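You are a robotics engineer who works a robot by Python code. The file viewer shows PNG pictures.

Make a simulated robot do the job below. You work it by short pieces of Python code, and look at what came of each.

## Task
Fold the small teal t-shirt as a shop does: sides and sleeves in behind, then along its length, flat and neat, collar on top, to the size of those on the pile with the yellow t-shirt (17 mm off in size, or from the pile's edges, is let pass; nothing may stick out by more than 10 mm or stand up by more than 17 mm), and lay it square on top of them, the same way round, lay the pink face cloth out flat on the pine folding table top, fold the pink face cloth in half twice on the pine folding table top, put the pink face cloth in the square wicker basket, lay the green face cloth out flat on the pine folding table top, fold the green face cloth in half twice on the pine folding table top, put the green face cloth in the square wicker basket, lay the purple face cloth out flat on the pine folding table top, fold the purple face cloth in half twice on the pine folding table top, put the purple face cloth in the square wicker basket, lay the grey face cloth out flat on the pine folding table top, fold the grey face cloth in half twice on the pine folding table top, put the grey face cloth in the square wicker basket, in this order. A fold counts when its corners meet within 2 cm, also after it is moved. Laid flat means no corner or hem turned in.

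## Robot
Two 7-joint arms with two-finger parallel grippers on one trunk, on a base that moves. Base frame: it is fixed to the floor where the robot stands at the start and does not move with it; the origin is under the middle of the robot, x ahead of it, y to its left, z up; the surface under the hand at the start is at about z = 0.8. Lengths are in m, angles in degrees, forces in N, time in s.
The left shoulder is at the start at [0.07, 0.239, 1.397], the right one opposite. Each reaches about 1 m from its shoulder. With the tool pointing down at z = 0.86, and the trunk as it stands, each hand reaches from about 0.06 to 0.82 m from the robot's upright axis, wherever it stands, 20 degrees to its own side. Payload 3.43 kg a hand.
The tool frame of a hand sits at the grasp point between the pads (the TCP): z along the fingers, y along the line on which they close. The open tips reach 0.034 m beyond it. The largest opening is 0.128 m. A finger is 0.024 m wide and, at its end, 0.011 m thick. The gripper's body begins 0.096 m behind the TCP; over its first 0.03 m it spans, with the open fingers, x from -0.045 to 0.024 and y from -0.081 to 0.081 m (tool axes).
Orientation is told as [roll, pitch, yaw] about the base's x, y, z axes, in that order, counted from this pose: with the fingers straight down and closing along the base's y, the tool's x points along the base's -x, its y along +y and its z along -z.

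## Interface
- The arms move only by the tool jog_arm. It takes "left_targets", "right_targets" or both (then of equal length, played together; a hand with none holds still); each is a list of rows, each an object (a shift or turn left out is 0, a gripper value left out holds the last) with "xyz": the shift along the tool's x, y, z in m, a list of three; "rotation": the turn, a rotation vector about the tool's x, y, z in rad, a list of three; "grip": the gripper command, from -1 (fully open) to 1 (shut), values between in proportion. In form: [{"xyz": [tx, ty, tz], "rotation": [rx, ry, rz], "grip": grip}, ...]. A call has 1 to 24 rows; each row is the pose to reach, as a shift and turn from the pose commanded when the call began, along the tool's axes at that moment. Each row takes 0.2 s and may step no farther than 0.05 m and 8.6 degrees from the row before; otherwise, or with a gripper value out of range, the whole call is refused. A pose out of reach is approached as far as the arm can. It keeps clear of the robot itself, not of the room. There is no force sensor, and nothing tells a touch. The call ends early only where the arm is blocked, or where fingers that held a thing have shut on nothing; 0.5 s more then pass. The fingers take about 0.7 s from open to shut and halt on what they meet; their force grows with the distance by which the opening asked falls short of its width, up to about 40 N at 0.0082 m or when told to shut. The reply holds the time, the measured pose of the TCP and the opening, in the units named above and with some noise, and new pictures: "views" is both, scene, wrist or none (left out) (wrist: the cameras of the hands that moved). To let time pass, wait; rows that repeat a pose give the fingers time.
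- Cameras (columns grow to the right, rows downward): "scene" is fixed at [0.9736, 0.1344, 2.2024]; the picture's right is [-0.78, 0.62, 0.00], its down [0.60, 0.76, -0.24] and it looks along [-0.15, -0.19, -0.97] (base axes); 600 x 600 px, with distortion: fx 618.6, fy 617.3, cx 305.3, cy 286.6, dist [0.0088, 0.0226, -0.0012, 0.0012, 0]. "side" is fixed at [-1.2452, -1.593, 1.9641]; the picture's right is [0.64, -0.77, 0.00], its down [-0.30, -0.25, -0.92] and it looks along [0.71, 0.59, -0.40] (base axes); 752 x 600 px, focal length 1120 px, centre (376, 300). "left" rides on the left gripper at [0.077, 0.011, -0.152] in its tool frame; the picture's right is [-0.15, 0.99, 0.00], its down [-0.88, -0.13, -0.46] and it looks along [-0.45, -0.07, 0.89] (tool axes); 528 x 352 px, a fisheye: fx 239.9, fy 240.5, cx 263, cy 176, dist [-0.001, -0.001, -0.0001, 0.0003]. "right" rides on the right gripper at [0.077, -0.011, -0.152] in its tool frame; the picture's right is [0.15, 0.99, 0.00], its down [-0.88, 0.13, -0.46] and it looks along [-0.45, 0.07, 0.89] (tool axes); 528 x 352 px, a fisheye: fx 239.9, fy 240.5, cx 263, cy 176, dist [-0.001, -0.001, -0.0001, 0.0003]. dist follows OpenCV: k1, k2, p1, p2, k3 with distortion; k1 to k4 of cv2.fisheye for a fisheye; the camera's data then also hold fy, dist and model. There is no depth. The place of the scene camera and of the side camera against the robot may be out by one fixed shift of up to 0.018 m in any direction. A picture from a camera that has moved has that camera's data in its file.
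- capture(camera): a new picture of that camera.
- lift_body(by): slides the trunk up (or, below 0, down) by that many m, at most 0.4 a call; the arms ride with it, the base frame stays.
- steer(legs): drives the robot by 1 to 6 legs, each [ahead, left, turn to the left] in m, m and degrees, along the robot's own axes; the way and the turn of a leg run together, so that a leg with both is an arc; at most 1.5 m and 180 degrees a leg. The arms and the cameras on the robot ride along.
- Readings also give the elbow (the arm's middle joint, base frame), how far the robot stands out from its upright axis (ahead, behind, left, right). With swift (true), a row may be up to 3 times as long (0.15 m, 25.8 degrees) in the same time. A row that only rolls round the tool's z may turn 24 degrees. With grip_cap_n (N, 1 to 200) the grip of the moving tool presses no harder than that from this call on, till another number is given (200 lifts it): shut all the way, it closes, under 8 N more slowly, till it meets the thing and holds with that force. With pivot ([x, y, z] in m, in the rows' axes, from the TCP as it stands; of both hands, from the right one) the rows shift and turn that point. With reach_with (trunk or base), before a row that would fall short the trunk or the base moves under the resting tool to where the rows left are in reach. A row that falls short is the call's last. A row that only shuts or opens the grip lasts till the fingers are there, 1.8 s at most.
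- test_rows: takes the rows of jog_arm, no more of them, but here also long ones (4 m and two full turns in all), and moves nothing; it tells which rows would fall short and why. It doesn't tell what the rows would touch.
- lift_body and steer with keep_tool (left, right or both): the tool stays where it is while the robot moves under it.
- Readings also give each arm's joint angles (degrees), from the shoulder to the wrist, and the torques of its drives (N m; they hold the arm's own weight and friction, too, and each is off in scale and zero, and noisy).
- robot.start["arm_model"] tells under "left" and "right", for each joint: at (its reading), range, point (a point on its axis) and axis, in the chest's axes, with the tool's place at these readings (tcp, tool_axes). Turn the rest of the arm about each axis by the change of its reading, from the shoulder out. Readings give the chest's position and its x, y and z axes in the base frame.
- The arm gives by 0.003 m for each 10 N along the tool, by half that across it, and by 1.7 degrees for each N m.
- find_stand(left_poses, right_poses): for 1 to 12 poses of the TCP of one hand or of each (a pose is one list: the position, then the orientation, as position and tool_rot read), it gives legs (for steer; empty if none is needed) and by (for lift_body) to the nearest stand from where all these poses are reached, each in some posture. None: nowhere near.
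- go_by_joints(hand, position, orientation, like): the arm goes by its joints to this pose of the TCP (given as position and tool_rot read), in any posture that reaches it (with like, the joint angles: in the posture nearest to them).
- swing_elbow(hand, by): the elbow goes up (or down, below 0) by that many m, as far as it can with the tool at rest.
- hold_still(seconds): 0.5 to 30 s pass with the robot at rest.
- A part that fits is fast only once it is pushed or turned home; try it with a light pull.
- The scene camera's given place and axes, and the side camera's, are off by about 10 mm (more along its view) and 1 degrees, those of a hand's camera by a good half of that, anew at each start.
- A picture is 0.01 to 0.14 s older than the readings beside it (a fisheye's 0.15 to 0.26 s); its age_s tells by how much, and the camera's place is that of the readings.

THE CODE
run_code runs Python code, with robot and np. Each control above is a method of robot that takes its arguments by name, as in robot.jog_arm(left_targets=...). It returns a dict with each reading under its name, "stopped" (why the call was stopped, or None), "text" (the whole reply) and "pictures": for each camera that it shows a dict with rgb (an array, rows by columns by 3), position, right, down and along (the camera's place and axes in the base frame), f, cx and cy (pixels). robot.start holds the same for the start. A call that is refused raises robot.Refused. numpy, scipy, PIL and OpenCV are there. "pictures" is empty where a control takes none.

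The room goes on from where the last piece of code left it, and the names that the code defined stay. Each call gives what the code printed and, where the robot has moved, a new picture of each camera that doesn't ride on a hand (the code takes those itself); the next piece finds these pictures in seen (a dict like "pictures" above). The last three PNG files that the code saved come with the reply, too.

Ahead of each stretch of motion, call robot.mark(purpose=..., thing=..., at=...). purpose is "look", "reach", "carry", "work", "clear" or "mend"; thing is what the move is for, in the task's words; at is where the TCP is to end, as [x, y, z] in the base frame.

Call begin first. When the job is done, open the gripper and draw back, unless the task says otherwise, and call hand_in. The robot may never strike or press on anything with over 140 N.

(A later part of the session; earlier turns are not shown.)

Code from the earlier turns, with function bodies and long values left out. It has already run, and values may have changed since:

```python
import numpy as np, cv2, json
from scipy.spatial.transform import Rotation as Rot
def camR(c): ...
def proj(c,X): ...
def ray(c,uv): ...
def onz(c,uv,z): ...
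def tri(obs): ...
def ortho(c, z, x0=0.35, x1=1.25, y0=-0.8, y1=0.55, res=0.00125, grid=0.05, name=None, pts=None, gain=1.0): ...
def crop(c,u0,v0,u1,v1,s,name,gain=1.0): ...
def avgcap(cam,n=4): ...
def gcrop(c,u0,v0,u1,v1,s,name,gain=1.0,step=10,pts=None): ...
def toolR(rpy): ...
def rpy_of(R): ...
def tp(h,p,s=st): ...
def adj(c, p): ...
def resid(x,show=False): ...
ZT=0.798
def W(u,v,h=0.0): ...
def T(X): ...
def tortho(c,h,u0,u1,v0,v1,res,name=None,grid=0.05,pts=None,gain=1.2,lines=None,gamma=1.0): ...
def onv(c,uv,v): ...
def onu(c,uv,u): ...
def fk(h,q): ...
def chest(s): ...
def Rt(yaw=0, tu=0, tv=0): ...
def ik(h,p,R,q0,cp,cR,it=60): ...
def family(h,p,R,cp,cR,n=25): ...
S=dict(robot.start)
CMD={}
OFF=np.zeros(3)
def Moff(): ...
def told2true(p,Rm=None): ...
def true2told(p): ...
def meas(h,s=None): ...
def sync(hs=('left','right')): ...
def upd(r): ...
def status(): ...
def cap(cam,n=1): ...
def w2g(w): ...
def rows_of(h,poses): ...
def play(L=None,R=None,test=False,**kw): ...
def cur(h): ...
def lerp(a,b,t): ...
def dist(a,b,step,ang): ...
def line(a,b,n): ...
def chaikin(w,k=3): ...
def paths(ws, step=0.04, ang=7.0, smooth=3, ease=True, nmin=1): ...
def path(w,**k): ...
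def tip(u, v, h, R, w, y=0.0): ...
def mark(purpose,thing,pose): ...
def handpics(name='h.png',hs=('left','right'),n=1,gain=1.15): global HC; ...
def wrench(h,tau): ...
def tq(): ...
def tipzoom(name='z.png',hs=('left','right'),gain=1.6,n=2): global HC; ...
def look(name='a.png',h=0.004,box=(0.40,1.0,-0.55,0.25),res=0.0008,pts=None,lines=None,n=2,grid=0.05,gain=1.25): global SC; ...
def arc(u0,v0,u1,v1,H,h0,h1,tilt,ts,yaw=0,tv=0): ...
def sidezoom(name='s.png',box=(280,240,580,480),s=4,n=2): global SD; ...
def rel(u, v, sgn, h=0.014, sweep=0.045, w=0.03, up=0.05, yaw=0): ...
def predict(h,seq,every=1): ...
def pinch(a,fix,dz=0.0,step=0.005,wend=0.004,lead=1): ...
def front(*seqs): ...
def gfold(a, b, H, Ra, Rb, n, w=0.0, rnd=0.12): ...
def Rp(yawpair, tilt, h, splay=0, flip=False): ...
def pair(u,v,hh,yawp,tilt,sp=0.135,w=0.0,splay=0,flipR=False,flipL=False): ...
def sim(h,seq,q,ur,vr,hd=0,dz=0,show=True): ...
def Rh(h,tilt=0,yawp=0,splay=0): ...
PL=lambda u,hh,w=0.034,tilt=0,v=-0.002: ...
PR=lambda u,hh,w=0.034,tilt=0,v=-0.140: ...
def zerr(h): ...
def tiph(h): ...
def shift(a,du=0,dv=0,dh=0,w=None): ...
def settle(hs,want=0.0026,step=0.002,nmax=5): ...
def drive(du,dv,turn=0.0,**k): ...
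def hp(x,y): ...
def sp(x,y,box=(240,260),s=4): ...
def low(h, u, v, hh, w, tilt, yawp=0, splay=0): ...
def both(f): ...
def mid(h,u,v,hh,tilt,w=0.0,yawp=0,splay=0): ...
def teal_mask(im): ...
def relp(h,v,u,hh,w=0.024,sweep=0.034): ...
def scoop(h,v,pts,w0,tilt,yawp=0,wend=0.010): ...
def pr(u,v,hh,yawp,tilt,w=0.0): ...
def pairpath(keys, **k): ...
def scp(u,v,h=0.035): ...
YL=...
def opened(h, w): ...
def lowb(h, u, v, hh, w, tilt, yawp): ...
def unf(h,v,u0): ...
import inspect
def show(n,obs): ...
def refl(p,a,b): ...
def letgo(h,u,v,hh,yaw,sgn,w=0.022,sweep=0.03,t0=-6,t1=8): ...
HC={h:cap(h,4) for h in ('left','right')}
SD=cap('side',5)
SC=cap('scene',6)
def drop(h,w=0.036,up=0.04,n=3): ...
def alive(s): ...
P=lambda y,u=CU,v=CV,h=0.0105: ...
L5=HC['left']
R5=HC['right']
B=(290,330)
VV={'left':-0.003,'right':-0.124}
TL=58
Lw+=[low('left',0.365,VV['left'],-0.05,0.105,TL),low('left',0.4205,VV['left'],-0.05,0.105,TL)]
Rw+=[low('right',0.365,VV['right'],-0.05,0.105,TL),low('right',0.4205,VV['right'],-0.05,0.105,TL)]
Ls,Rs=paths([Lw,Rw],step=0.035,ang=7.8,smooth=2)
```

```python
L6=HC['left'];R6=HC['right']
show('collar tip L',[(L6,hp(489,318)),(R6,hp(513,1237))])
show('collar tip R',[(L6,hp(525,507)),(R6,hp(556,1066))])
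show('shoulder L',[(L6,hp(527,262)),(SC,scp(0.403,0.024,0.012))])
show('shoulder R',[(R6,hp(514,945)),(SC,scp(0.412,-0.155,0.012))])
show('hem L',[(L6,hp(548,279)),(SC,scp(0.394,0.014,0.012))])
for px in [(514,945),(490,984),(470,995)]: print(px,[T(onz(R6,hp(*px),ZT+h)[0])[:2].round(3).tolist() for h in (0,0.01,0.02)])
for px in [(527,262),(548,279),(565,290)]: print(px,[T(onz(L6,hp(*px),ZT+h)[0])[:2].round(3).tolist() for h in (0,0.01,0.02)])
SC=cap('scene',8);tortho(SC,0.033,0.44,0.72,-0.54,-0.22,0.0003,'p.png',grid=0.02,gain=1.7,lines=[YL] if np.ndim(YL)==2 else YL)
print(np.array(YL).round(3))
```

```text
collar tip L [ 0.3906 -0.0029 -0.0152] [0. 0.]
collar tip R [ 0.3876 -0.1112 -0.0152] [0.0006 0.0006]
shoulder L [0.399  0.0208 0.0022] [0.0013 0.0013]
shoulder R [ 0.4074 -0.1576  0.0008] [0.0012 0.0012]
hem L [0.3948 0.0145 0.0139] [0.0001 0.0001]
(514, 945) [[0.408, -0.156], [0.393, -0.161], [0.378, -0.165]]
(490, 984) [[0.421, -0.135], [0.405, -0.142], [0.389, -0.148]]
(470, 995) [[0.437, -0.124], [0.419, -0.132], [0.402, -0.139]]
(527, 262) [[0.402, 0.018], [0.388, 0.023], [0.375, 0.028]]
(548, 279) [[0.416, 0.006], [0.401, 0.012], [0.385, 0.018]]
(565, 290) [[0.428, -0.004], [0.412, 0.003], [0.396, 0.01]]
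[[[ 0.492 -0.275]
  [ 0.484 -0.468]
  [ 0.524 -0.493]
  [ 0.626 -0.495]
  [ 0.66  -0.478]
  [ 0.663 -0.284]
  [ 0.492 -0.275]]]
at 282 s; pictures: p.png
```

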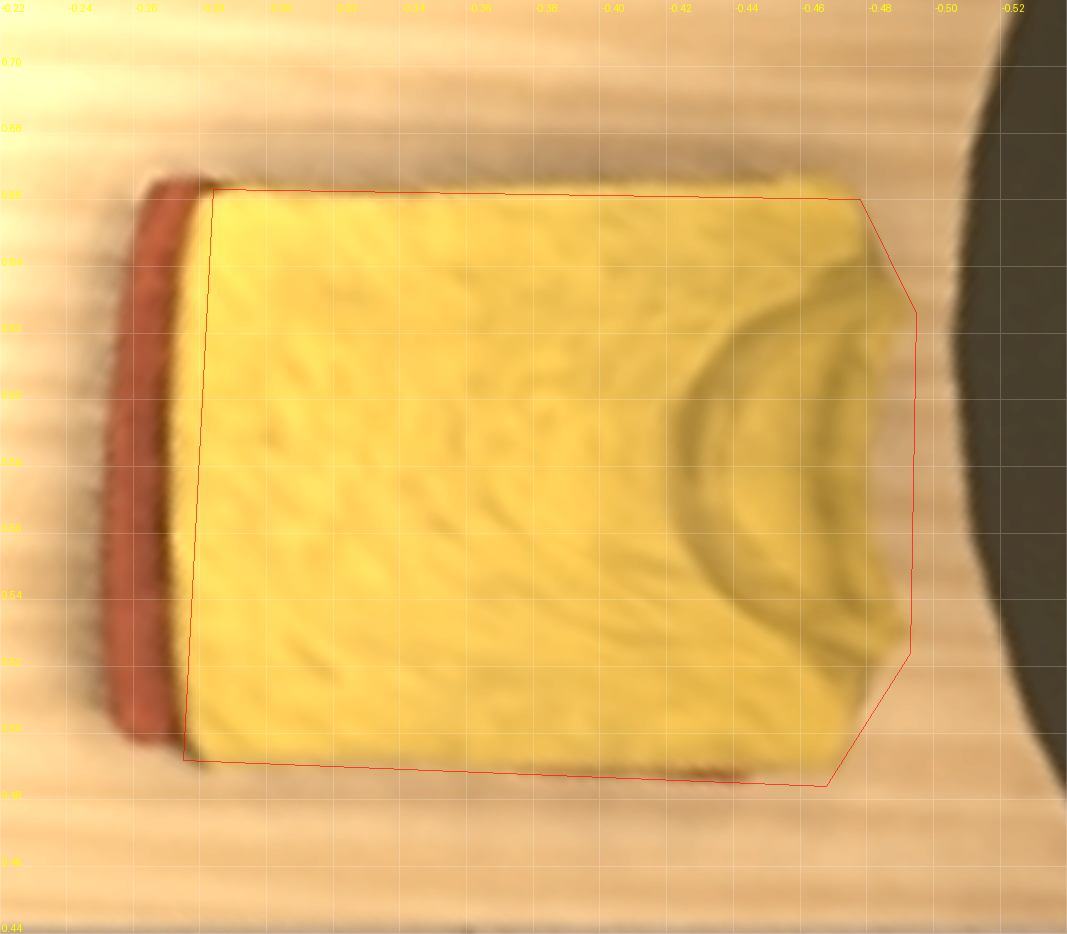

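```python
for px,z in [((615,497),0.90),((622,520),0.88)]: print('counter',T(onz(SD,px,z)[0]).round(2))
for px in [(553,480),(575,200),(612,400),(650,200)]: print('wall end',T(onu(SD,px,0.44)).round(3) if False else None, onu(SD,px,0.44).round(3))
SP=0.121
k1=[(0.4215,-0.0635,0.008,0,58),(0.425,-0.0635,0.08,0,35),(0.48,-0.07,0.20,-5,10),(0.53,-0.12,0.25,-35,0)]
k2=[(0.53,-0.12,0.25,-35,0),(0.57,-0.21,0.25,-75,0),(0.577,-0.275,0.235,-90,0),(0.577,-0.34,0.19,-90,-8),(0.577,-0.41,0.125,-90,-16),(0.577,-0.45,0.058,-90,-22)]
A1=pairpath(k1);A2=pairpath(k2)
for (ur,vr,hd) in [(0.10,-0.25,-30),(0.08,-0.20,-35),(0.10,-0.30,-15),(0.12,-0.22,-25)]:
    print(ur,vr,hd)
    for i,h in enumerate(('left','right')):
        q=np.array(S[h+'_joint angles'],float);q=sim(h,A1[i],q,0.0207,-0.0387,0.35,show=(ur,vr)==(0.10,-0.25))
        for t in np.linspace(0.1,1,10): q=sim(h,[A1[i][-1]],q,0.0207+(ur-0.0207)*t,-0.0387+(vr+0.0387)*t,hd*t,show=t==1)
        q=sim(h,A2[i],q,ur,vr,hd)
```

```text
counter [ 0.44 -0.81  0.1 ]
counter [ 0.42 -0.85  0.08]
wall end None [ 0.44  -0.675  0.072]
wall end None [ 0.44  -0.676  0.606]
wall end None [ 0.44  -0.788  0.283]
wall end None [ 0.44  -0.822  0.643]
0.1 -0.25 -30
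  left elbow v 0.25 0.32 end [0.51 0.26 0.55] q [84, 12, -95, 99, 83, -85, -38] j2 9.0 j6 -110.0 -84.0 j7 -38.0 39.0 res 0.0001
  left elbow v 0.26 0.26 end [0.55 0.26 0.58] q [81, 85, -99, 144, 76, -80, -35] j2 85.0 j6 -80.0 -80.0 j7 -35.0 -35.0 res 0.0142
  left elbow v -0.24 0.25 end [ 0.65 -0.24  0.45] q [71, 9, -106, 71, 80, -88, -83] j2 9.0 j6 -88.0 -81.0 j7 -83.0 -37.0 res 0.0094
  right elbow v -0.47 -0.44 end [ 0.41 -0.47  0.39] q [54, 31, -58, 124, 69, -115, 25] j2 26.0 j6 -115.0 -99.0 j7 6.0 25.0 res 0.0001
  right elbow v -0.49 -0.49 end [ 0.43 -0.49  0.42] q [61, -23, -84, 97, 65, -109, 29] j2 -23.0 j6 -109.0 -109.0 j7 29.0 29.0 res 0.0001
  right elbow v -0.73 -0.49 end [ 0.23 -0.73  0.3 ] q [41, 20, -68, 97, 63, -83, 36] j2 -22.0 j6 -115.0 -83.0 j7 32.0 71.0 res 0.0002
0.08 -0.2 -35
  left elbow v 0.26 0.26 end [0.58 0.26 0.58] q [81, 84, -99, 144, 76, -81, -28] j2 84.0 j6 -81.0 -81.0 j7 -28.0 -28.0 res 0.0082
  left elbow v -0.25 0.25 end [ 0.62 -0.25  0.45] q [71, 8, -106, 62, 82, -88, -87] j2 8.0 j6 -88.0 -81.0 j7 -87.0 -30.0 res 0.0026
  right elbow v -0.47 -0.47 end [ 0.39 -0.47  0.41] q [60, -22, -81, 96, 63, -112, 20] j2 -22.0 j6 -112.0 -112.0 j7 20.0 20.0 res 0.0
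  right elbow v -0.67 -0.47 end [ 0.2  -0.67  0.3 ] q [43, 15, -65, 87, 65, -86, 25] j2 -21.0 j6 -115.0 -86.0 j7 23.0 61.0 res 0.0002
0.1 -0.3 -15
  left elbow v 0.26 0.26 end [0.49 0.26 0.58] q [83, 72, -98, 138, 77, -82, -42] j2 72.0 j6 -82.0 -82.0 j7 -42.0 -42.0 res 0.0
  left elbow v -0.25 0.25 end [ 0.6  -0.25  0.45] q [71, -4, -109, 64, 79, -88, -91] j2 -4.0 j6 -88.0 -82.0 j7 -91.0 -45.0 res 0.0
  right elbow v -0.49 -0.49 end [ 0.48 -0.49  0.4 ] q [59, -17, -79, 100, 62, -113, 38] j2 -17.0 j6 -113.0 -113.0 j7 38.0 38.0 res 0.0
  right elbow v -0.8 -0.49 end [ 0.29 -0.8   0.3 ] q [37, 31, -68, 109, 60, -77, 51] j2 -17.0 j6 -115.0 -77.0 j7 41.0 85.0 res 0.0002
0.12 -0.22 -25
  left elbow v 0.26 0.26 end [0.6  0.26 0.57] q [81, 72, -99, 144, 76, -82, -27] j2 72.0 j6 -82.0 -82.0 j7 -27.0 -27.0 res 0.0143
  left elbow v -0.24 0.25 end [ 0.63 -0.24  0.45] q [70, -2, -108, 61, 82, -88, -86] j2 -2.0 j6 -88.0 -82.0 j7 -86.0 -28.0 res 0.0085
  right elbow v -0.48 -0.48 end [ 0.46 -0.48  0.39] q [59, -15, -80, 107, 64, -114, 34] j2 -15.0 j6 -114.0 -114.0 j7 34.0 34.0 res 0.0
  right elbow v -0.74 -0.49 end [ 0.24 -0.74  0.31] q [40, 30, -68, 104, 65, -79, 38] j2 -15.0 j6 -115.0 -79.0 j7 37.0 77.0 res 0.0002
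at 282 s; pictures: none, as the robot has not moved
```

```python
VV={'left':-0.004,'right':-0.126};seq={}
for h in VV:
    seq[h]=path([cur(h),low(h,0.385,VV[h],-0.050,0.105,TL),low(h,0.4215,VV[h],-0.050,0.105,TL)],step=0.025)+line(low(h,0.4215,VV[h],-0.050,0.105,TL),low(h,0.4205,VV[h],-0.030,0.09,TL),2)+line(low(h,0.4205,VV[h],-0.030,0.09,TL),low(h,0.4190,VV[h],0.001,0.056,TL),4)
play(seq['left'],seq['right']);status();handpics(n=2)
```

```text
left tcp [ 0.4043 -0.0036  0.043 ] err [-0.7  0.4  0.2] ori [-90.    0.  -57.8] w 0.0563 elbow [0.32 0.3  0.25] q [35, 17, -116, 112, -29, -104, 20]
right tcp [ 0.4048 -0.1256  0.0436] err [-0.2  0.4  0.8] ori [ 90.1   0.1 -57.7] w 0.0557 elbow [ 0.29 -0.44  0.26] q [32, 27, -112, 116, -34, -100, 18]
t 285.3 stopped None chest z 1.3954
at 285 s; pictures: scene, side, h.png
```

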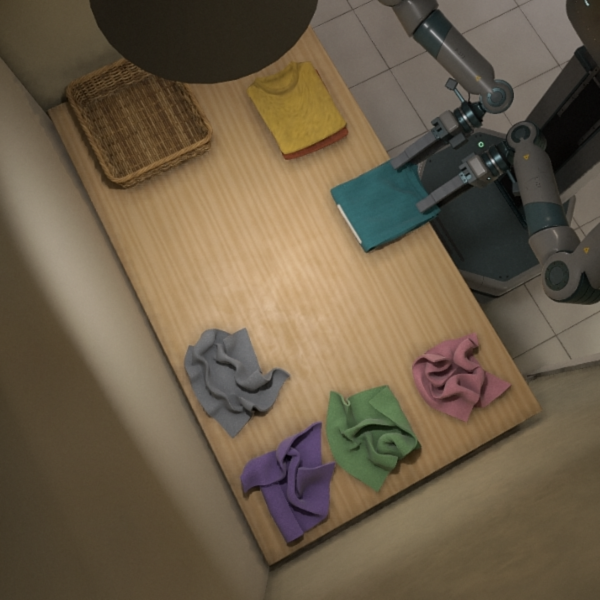

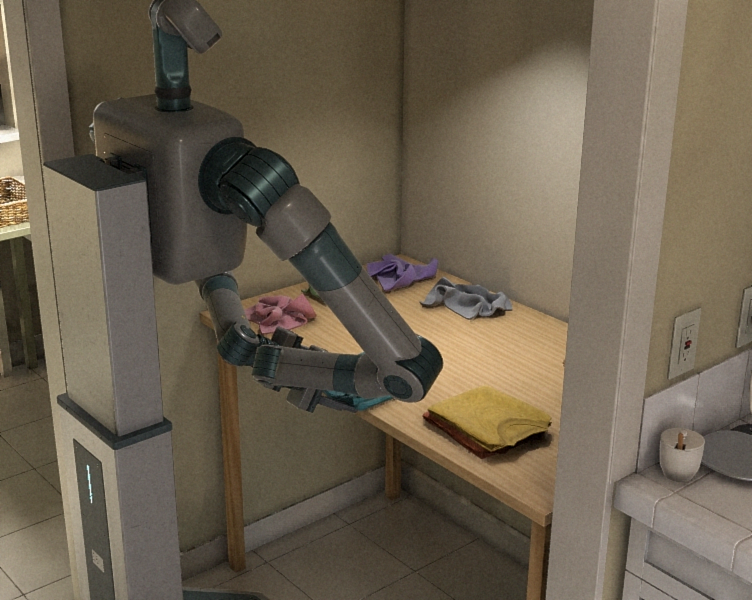

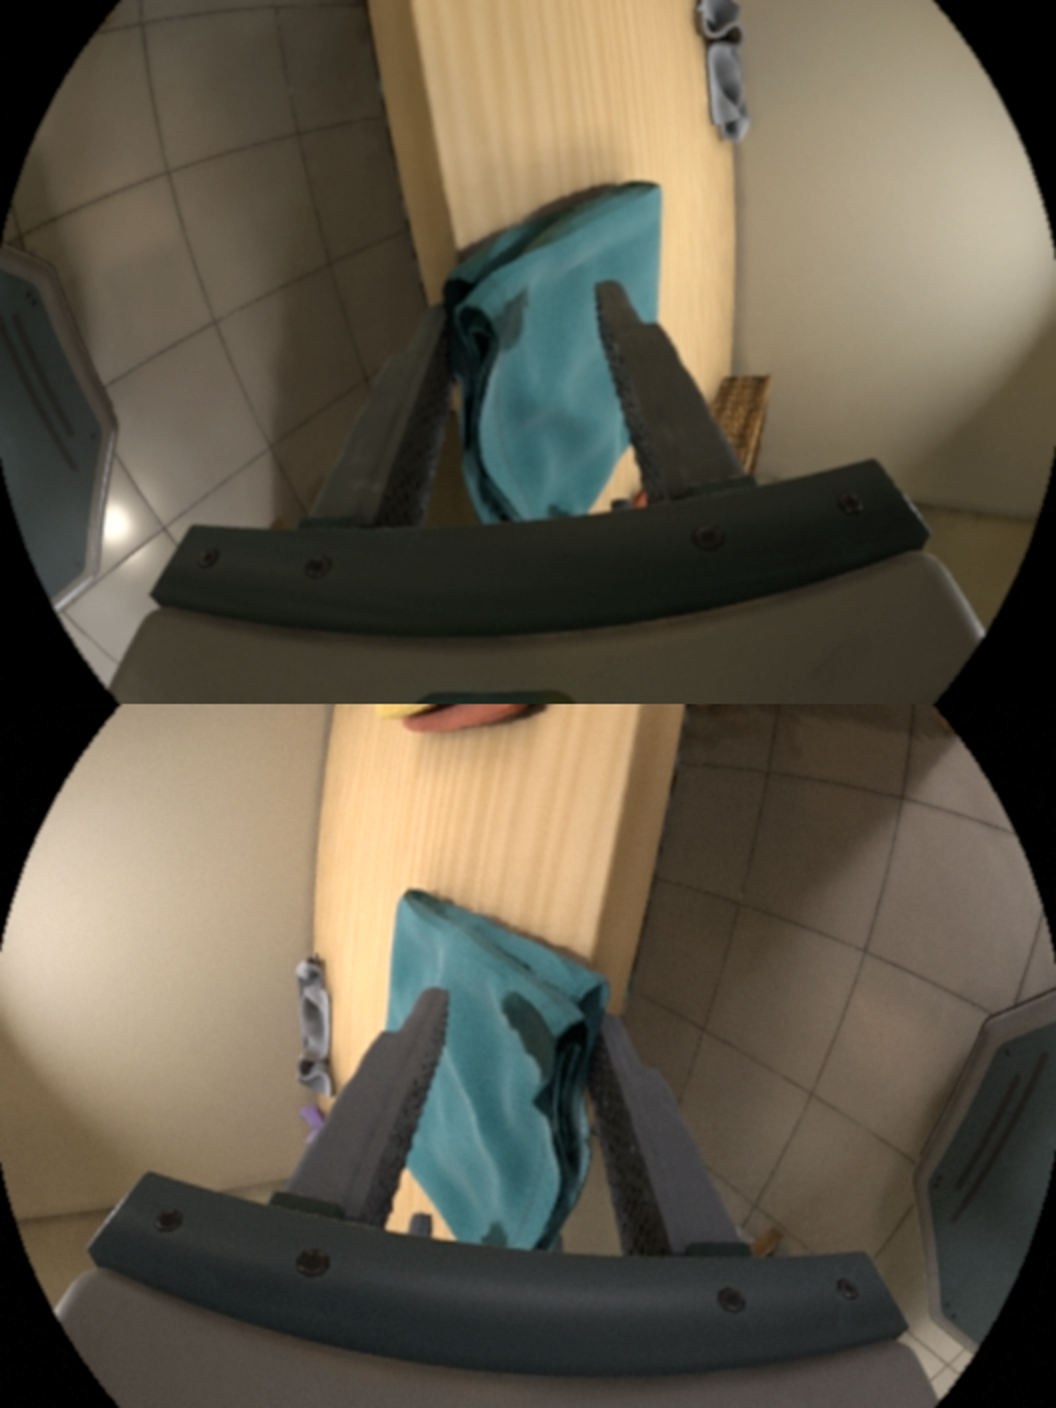

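```python
Ls=scoop('left',VV['left'],[(0.4200,0.004,1,0.046)],0.056,TL,wend=0.008);Rs=scoop('right',VV['right'],[(0.4200,0.004,1,0.046)],0.056,TL,wend=0.008)
play(alive(Ls),alive(Rs));status();tipzoom();look('a.png',0.012,box=(0.34,0.70,-0.25,0.12),res=0.0005,n=3,gain=1.5)
```

```text
left tcp [ 0.3932 -0.0041  0.0271] err [-0.1 -0.1  1.7] ori [-89.8   0.1 -58.3] w 0.0067 elbow [0.29 0.31 0.23] q [31, 18, -113, 109, -33, -102, 18]
right tcp [ 0.3931 -0.1254  0.0278] err [-0.1  0.6  2.4] ori [ 90.1  -0.  -58.3] w 0.0067 elbow [ 0.28 -0.44  0.25] q [30, 26, -113, 113, -36, -99, 20]
t 288.1 stopped None chest z 1.396
at 288 s; pictures: scene, side, z.png, a.png
```

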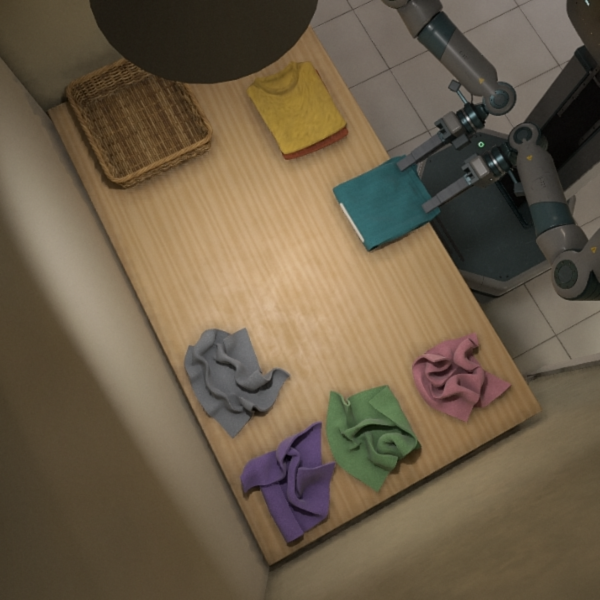

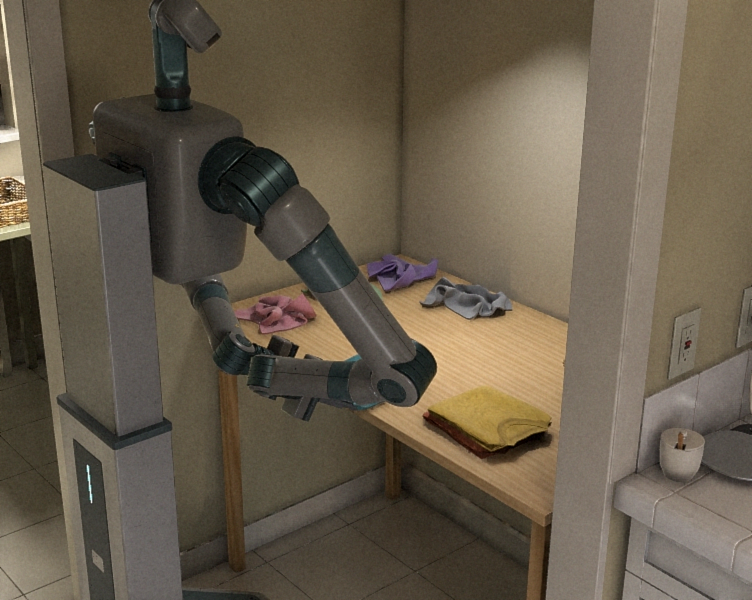

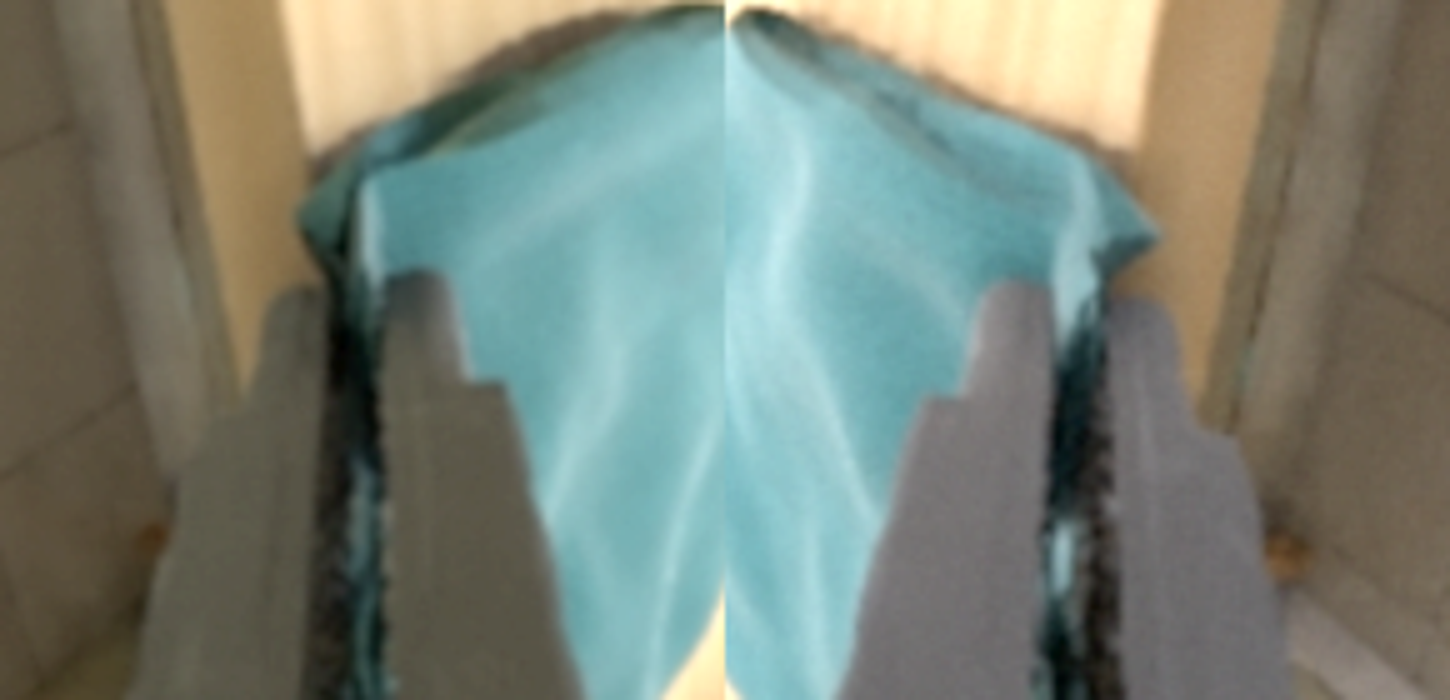

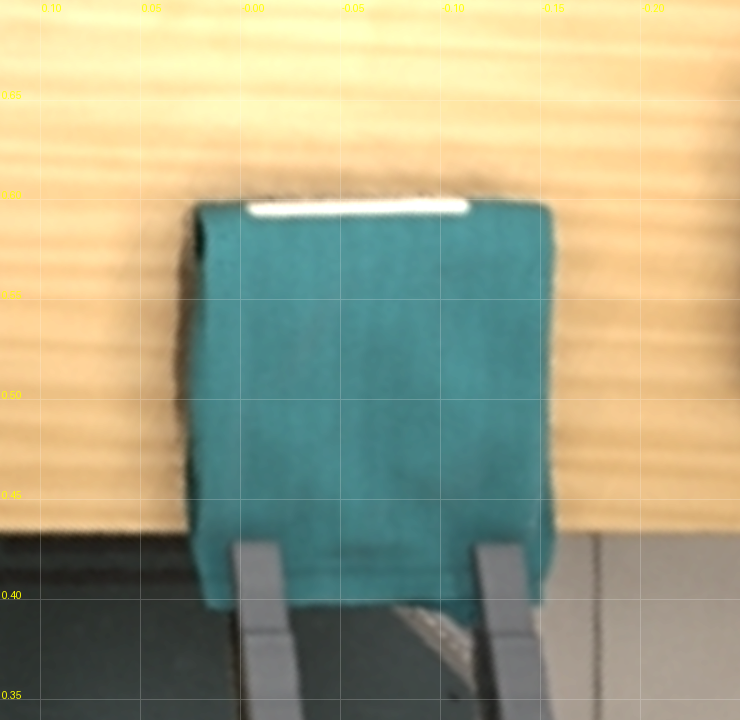

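```python
SP=0.122;VC=-0.065
k1=[(0.4221,VC,0.0074,0,58),(0.428,VC,0.06,0,42),(0.475,VC,0.15,0,18),(0.53,VC-0.005,0.225,-8,4),(0.56,-0.14,0.245,-45,0),(0.575,-0.225,0.245,-80,0)]
Ls,Rs=pairpath(k1,step=0.028,ang=6)
predict('left',Ls);predict('right',Rs);r=play(Ls,Rs,test=True)
if 'every row' in r['text']:
    mark('carry','teal t-shirt',pr(0.577,-0.445,0.06,-90,-20)[0]);play(Ls,Rs);status();handpics(n=2);sidezoom(box=(330,230,590,470),s=4)
```

```text
left elbow v range 0.09 0.33 h min 0.24 end [0.48 0.09 0.5 ] q [75, -12, -78, 60, 69, -95, -101] res 0.0001
right elbow v range -0.52 -0.44 h min 0.26 end [ 0.38 -0.52  0.39] q [51, 39, -53, 122, 69, -113, 59] res 0.0002
test 23 rows: every row is in reach
left tcp [ 0.6344 -0.2153  0.2791] err [-0.7 -0.9  0.1] ori [-169.8    0.     0. ] w 0.0064 elbow [0.49 0.1  0.51] q [78, -10, -83, 63, 75, -92, -98]
right tcp [ 0.5147 -0.2359  0.2793] err [-0.3 -0.3  0.3] ori [10.1  0.   0. ] w 0.0061 elbow [ 0.4  -0.55  0.47] q [65, 44, -72, 123, 75, -100, 66]
t 293.8 stopped None chest z 1.3961
at 294 s; pictures: scene, side, h.png, s.png
```

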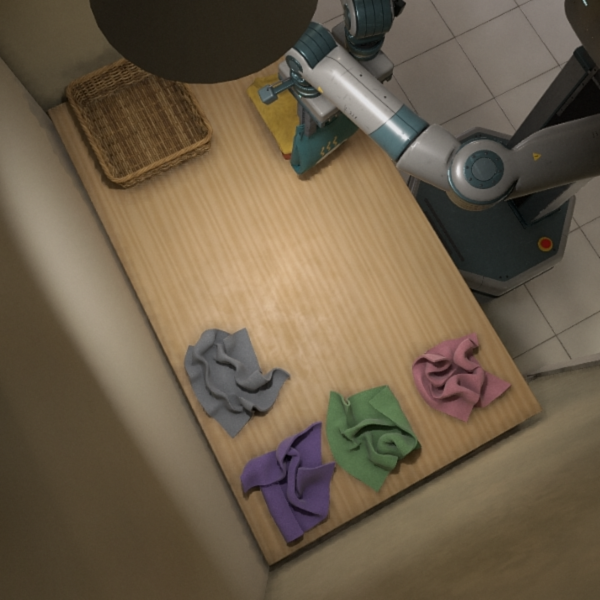

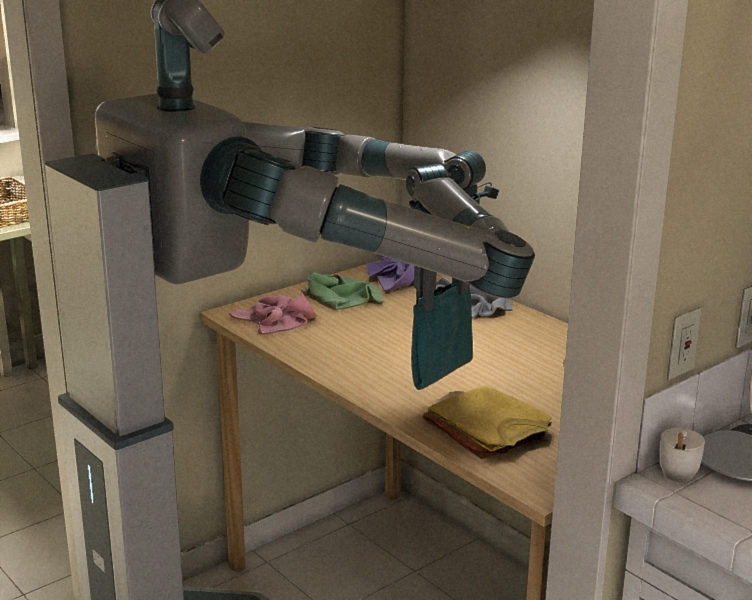

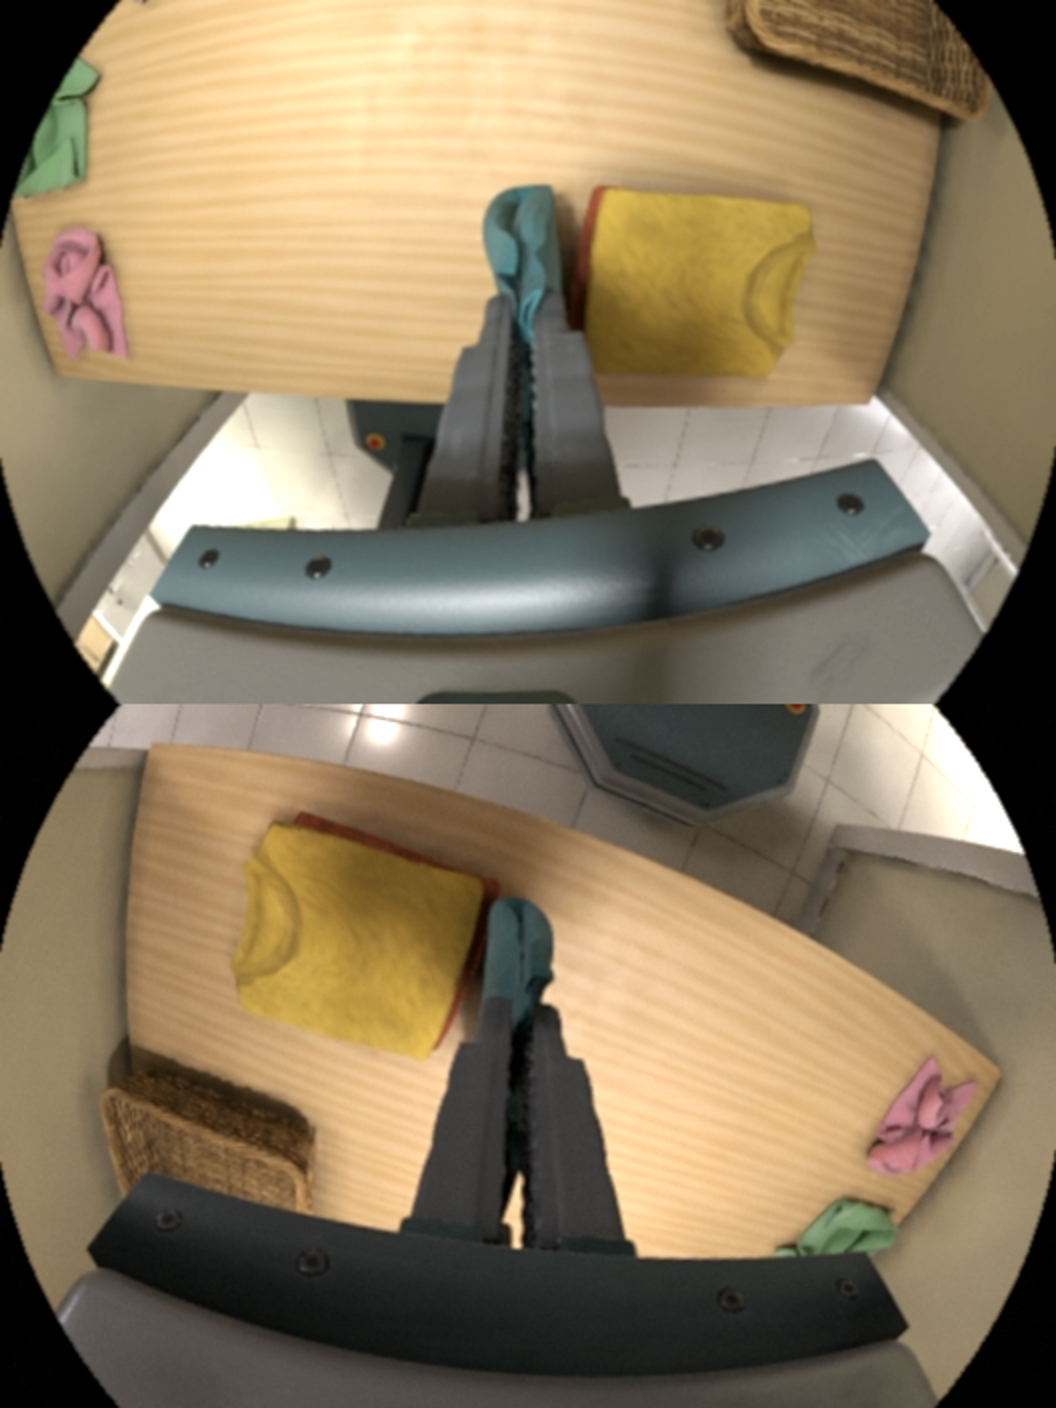

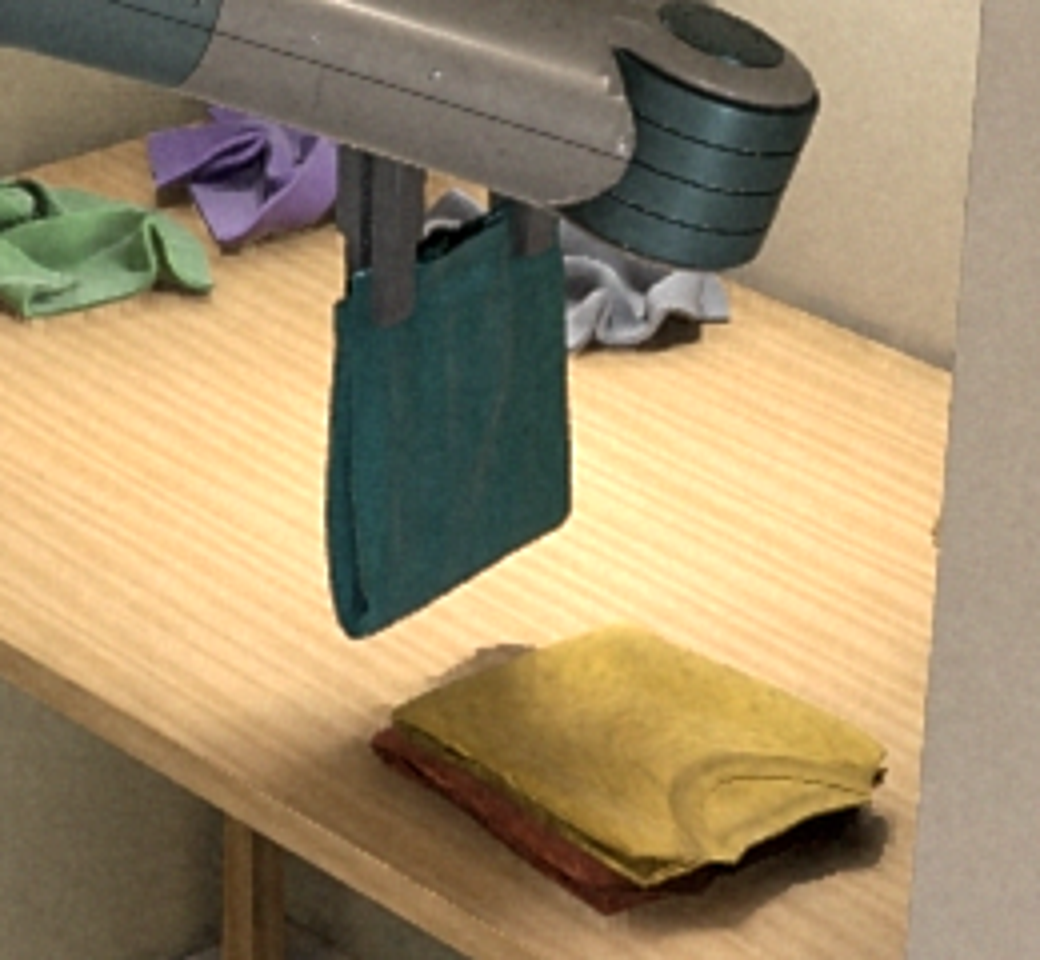

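```python
L7=HC['left'];R7=HC['right']
for n,a,b in [('yellow far fold corner',(606,187),(428,1057)),('far shoulder',(808,207),(238,1006)),('far tip',(816,244),(231,968)),('near tip',(794,343),(246,862)),('near shoulder',(770,376),(275,825)),('table corner R',(872,403),(150,744)),('table corner L',(55,374),(1000,1074))]:
    show(n,[(L7,hp(*a)),(R7,hp(*b))])
k2=[(0.575,-0.225,0.245,-80,0),(0.577,-0.275,0.235,-90,0),(0.577,-0.34,0.19,-90,-8),(0.577,-0.41,0.125,-90,-16),(0.577,-0.445,0.058,-90,-25)]
A2=pairpath(k2)
for (ur,vr,hd) in [(0.08,-0.20,-35),(0.07,-0.18,-40),(0.09,-0.17,-35)]:
    print(ur,vr,hd)
    for i,h in enumerate(('left','right')):
        q=np.array(S[h+'_joint angles'],float)
        for t in np.linspace(0.1,1,10): q=sim(h,[cur(h)],q,0.0207+(ur-0.0207)*t,-0.0387+(vr+0.0387)*t,hd*t,show=t==1)
        q=sim(h,A2[i],q,ur,vr,hd)
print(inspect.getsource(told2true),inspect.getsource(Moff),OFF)
```

```text
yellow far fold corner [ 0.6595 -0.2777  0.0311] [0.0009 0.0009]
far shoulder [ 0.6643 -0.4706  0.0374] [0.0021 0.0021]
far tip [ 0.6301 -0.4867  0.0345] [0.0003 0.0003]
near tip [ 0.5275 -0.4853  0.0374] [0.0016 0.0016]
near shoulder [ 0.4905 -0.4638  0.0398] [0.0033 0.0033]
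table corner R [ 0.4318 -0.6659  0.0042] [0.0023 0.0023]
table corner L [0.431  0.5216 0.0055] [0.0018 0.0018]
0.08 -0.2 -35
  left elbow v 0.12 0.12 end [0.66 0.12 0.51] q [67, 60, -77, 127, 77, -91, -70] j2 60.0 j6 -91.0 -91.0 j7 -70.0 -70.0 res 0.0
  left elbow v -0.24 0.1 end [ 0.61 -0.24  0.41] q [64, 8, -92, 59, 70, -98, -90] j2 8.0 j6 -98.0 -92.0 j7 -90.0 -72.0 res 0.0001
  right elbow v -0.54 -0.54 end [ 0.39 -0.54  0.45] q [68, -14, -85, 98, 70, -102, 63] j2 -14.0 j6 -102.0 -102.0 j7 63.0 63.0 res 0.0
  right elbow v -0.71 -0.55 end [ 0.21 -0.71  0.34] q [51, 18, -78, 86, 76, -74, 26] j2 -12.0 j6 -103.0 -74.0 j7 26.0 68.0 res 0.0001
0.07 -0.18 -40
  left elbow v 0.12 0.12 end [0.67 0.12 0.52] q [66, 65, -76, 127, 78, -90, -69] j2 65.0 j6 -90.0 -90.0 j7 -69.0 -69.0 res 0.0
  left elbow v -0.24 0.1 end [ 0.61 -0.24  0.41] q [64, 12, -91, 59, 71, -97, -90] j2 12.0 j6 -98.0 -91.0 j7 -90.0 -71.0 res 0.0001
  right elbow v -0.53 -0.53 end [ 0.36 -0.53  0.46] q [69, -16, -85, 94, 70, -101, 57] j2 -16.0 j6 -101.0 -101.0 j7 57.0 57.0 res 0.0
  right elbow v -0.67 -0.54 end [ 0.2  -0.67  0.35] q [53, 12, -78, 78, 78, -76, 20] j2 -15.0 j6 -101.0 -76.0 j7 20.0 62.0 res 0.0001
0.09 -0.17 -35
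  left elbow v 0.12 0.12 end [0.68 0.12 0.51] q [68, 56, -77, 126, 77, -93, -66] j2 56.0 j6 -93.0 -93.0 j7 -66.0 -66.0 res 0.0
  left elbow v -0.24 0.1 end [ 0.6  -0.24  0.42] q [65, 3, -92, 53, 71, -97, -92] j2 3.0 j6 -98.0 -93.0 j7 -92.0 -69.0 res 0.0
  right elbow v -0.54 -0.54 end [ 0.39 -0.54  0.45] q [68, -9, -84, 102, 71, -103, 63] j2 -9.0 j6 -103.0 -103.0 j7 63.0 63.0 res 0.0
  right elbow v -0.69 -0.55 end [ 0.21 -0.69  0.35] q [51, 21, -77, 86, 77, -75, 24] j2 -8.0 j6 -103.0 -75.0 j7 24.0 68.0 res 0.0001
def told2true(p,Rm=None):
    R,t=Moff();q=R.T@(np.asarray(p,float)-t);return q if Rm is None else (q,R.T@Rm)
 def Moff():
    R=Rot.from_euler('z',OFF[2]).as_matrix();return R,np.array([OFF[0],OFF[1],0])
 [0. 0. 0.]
at 294 s; pictures: none, as the robot has not moved
```

```python
def base():
    x,y,hd=S['robot x, y, heading'];p=T(told2true([x,y,0]));return p[0],p[1],hd-np.degrees(OFF[2])+10.65
def goto(ur,vr,hd,**k):
    u0,v0,h0=base();th=np.radians(hd-h0);D=np.array([ur-u0,vr-v0]);a=-np.radians(h0)-th/2
    d=np.array([[np.cos(a),-np.sin(a)],[np.sin(a),np.cos(a)]])@D/(np.sinc(th/2/np.pi))
    r=robot.steer(legs=[[float(d[0]),float(d[1]),float(hd-h0)]],**k);upd(r);sync()
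    print('base',np.round(base(),4),r['stopped']);return r
print(base());before={h:cur(h) for h in CMD}
r=goto(0.08,-0.19,-36,keep_tool='both');status();handpics(n=2);sidezoom(box=(330,230,590,470),s=4)
```

```text
(np.float64(0.0207161220373533), np.float64(-0.03873876982731234), np.float64(0.34999999999999964))
base [  0.0759  -0.1868 -34.95  ] None
left tcp [ 0.6345 -0.2054  0.2798] err [0. 0. 0.] ori [-1.691e+02  1.000e-01  2.000e-01] w 0.0064 elbow [0.66 0.13 0.51] q [68, 60, -76, 128, 78, -92, -68]
right tcp [ 0.5154 -0.228   0.2792] err [0. 0. 0.] ori [10.7 -0.1  0.1] w 0.0061 elbow [ 0.39 -0.54  0.45] q [69, -14, -84, 98, 70, -103, 63]
t 299.6 stopped None chest z 1.3958
at 300 s; pictures: scene, side, h.png, s.png
```

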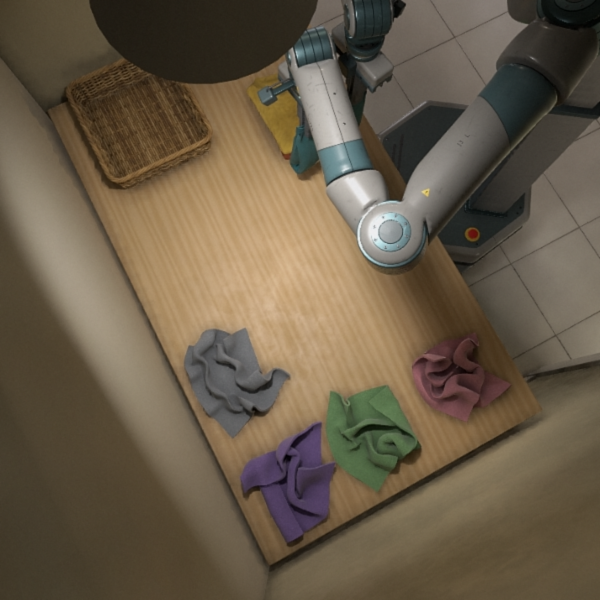

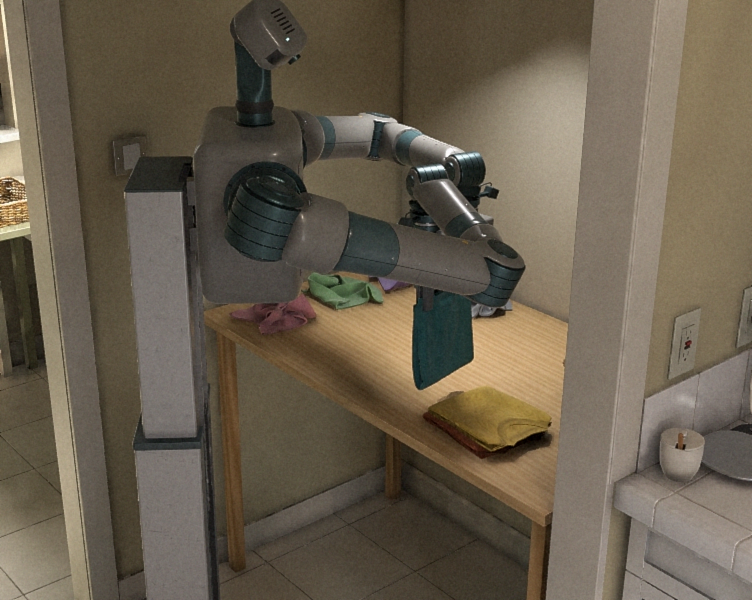

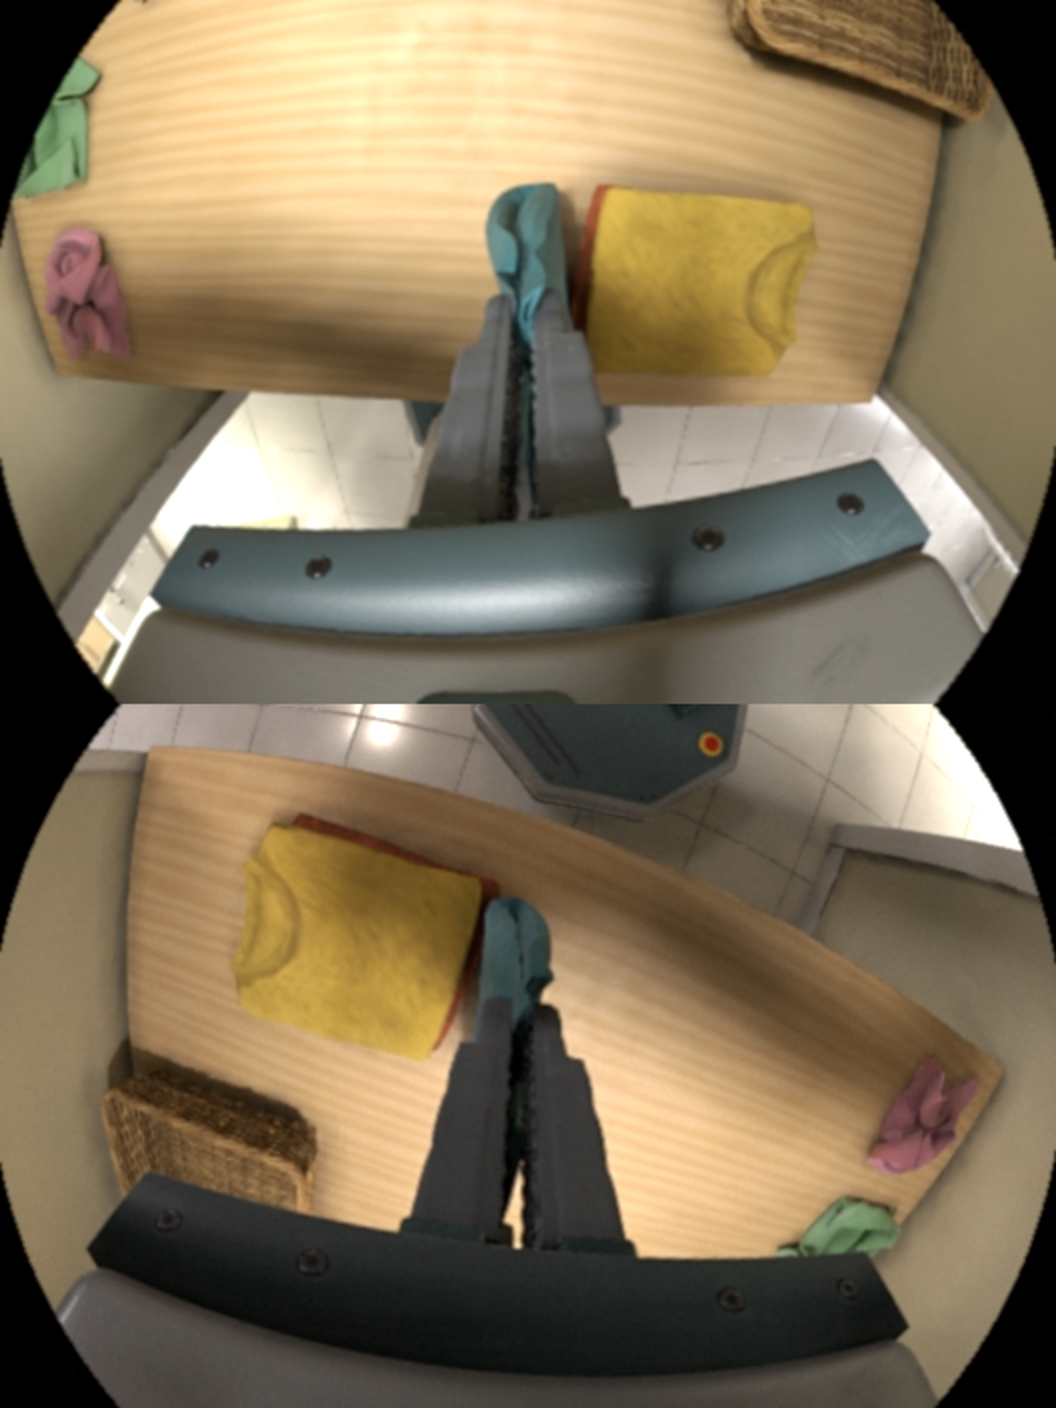

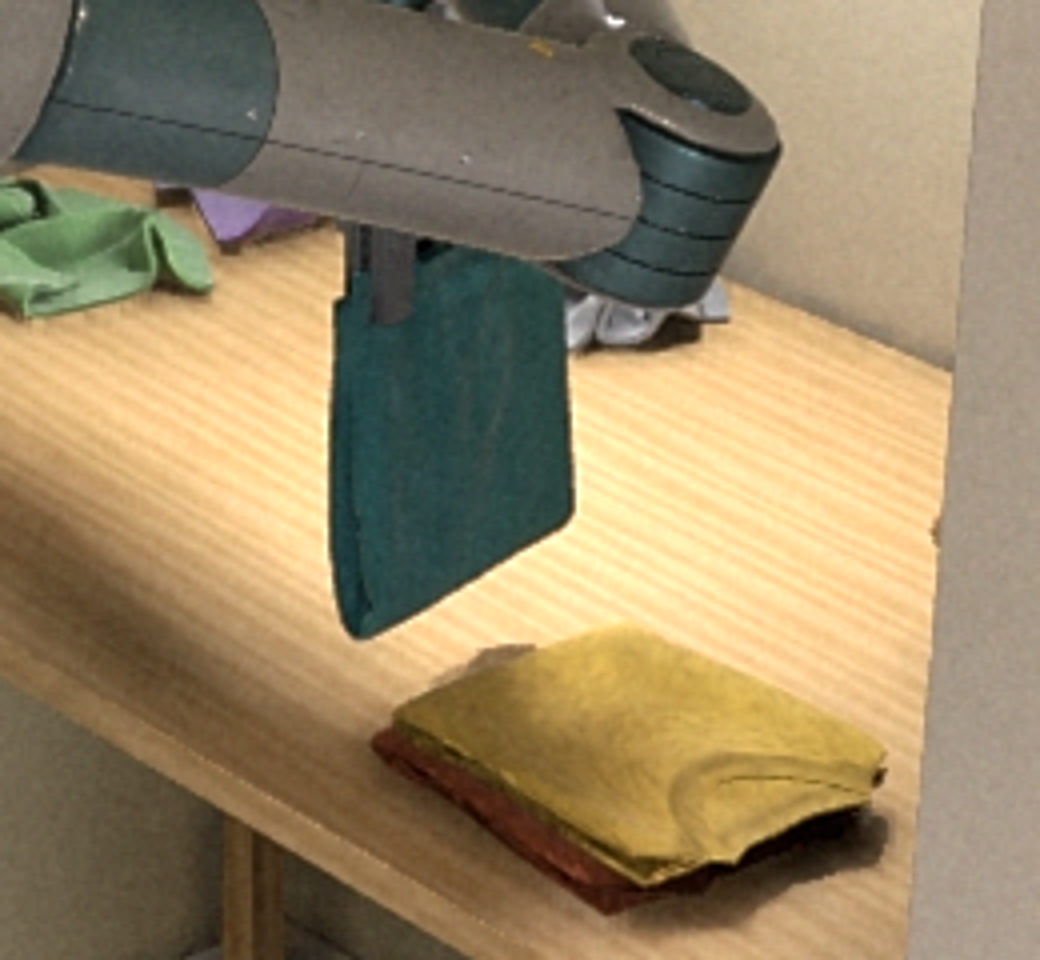

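```python
from scipy.optimize import least_squares
def flowcal(olds,news,pts):
    global OFF
    obs=[]
    for h in olds:
        a=cv2.cvtColor(olds[h]['rgb'].astype(np.uint8),cv2.COLOR_RGB2GRAY);b=cv2.cvtColor(news[h]['rgb'].astype(np.uint8),cv2.COLOR_RGB2GRAY)
        p=np.array([hp(*x[:2]) for x in pts[h]],np.float32)
        q,st,e=cv2.calcOpticalFlowPyrLK(a,b,p.reshape(-1,1,2),None,winSize=(13,13),maxLevel=1)
        for x,pp,qq in zip(pts[h],p,q[:,0]): obs.append((onz(olds[h],pp,ZT+x[2])[0],onz(news[h],qq,ZT+x[2])[0]))
    A=np.array([o[0] for o in obs]);Bq=np.array([true2told(o[1]) for o in obs])
    f=lambda x:((Rot.from_euler('z',x[2]).apply(A)+[x[0],x[1],0])-Bq)[:,:2].ravel()
    s=least_squares(f,OFF,loss='soft_l1',f_scale=0.001);print('OFF',s.x[:2].round(4),np.degrees(s.x[2]).round(2),'res mm',np.round(np.abs(f(s.x)).mean()*1000,2));return s.x
pts={'left':[(606,187,0.031),(808,207,0.035),(816,244,0.035),(794,343,0.035),(770,376,0.035),(872,403,0.0),(55,374,0.0),(975,118,0.09),(97,75,0.005)],
     'right':[(428,1057,0.031),(238,1006,0.035),(231,968,0.035),(275,825,0.035),(150,744,0.0),(1000,1074,0.0),(105,1092,0.09),(932,1060,0.005)]}
x=flowcal({'left':L7,'right':R7},HC,pts)
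def setoff(x):
    global OFF
    told={h:(true2told(CMD[h][0]),Moff()[0]@CMD[h][1]) for h in CMD};OFF=np.array(x)
    for h in CMD: CMD[h]=told2true(*told[h])
setoff(x);status();print(base())
```

```text
OFF [-0.0037 -0.0014] 0.96 res mm 27.49
left tcp [ 0.6344 -0.214   0.2798] err [0. 0. 0.] ori [-1.7e+02  1.0e-01  2.0e-01] w 0.0064 elbow [0.67 0.12 0.51] q [68, 60, -76, 128, 78, -92, -68]
right tcp [ 0.5149 -0.2346  0.2792] err [0. 0. 0.] ori [ 9.7 -0.1  0.1] w 0.0061 elbow [ 0.38 -0.54  0.45] q [69, -14, -84, 98, 70, -103, 63]
t 299.6 stopped None chest z 1.3958
(np.float64(0.07621361128098322), np.float64(-0.18603896151617255), np.float64(-35.90871929739851))
at 300 s; pictures: none, as the robot has not moved
```

```python
B=(330,230)
print(onu(SD,sp(358,638,B,4),0.487),onu(SD,sp(572,518,B,4),0.663))
UC=0.577
k2=[(0.5747,-0.2243,0.2455,-80.1,0),(UC,-0.262,0.238,-90,0),(UC,-0.272,0.212,-90,-2),(UC,-0.328,0.196,-90,-10),(UC,-0.376,0.160,-90,-17)]
Ls,Rs=pairpath(k2,step=0.016,ang=5)
predict('left',Ls);predict('right',Rs);r=play(Ls,Rs,test=True)
if 'every row' in r['text']:
    mark('carry','teal t-shirt',pr(UC,-0.445,0.06,-90,-20)[0]);play(Ls,Rs);status();handpics(n=2);sidezoom(box=(400,290,600,470),s=5)
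```

```text
[ 0.487      -0.2582633   0.07427055] [ 0.663      -0.23919414  0.08252291]
left elbow v range -0.12 0.11 h min 0.46 end [ 0.67 -0.12  0.46] q [69, 26, -86, 91, 75, -102, -79] res 0.0002
right elbow v range -0.68 -0.54 h min 0.38 end [ 0.26 -0.68  0.38] q [59, 11, -78, 99, 72, -86, 47] res 0.0002
test 14 rows: every row is in reach
left tcp [ 0.638  -0.3868  0.1921] err [ 0.  -0.9 -0.4] ori [-1.799e+02  1.720e+01  1.000e-01] w 0.0064 elbow [ 0.67 -0.12  0.46] q [69, 27, -86, 93, 74, -102, -78]
right tcp [ 0.5153 -0.3881  0.1932] err [-0.7 -2.2  0.7] ori [ 0.1 17.  -0.2] w 0.0061 elbow [ 0.27 -0.69  0.41] q [63, 12, -83, 100, 74, -82, 49]
t 303.9 stopped None chest z 1.3963
at 308 s; pictures: scene, side, h.png, s.png
```

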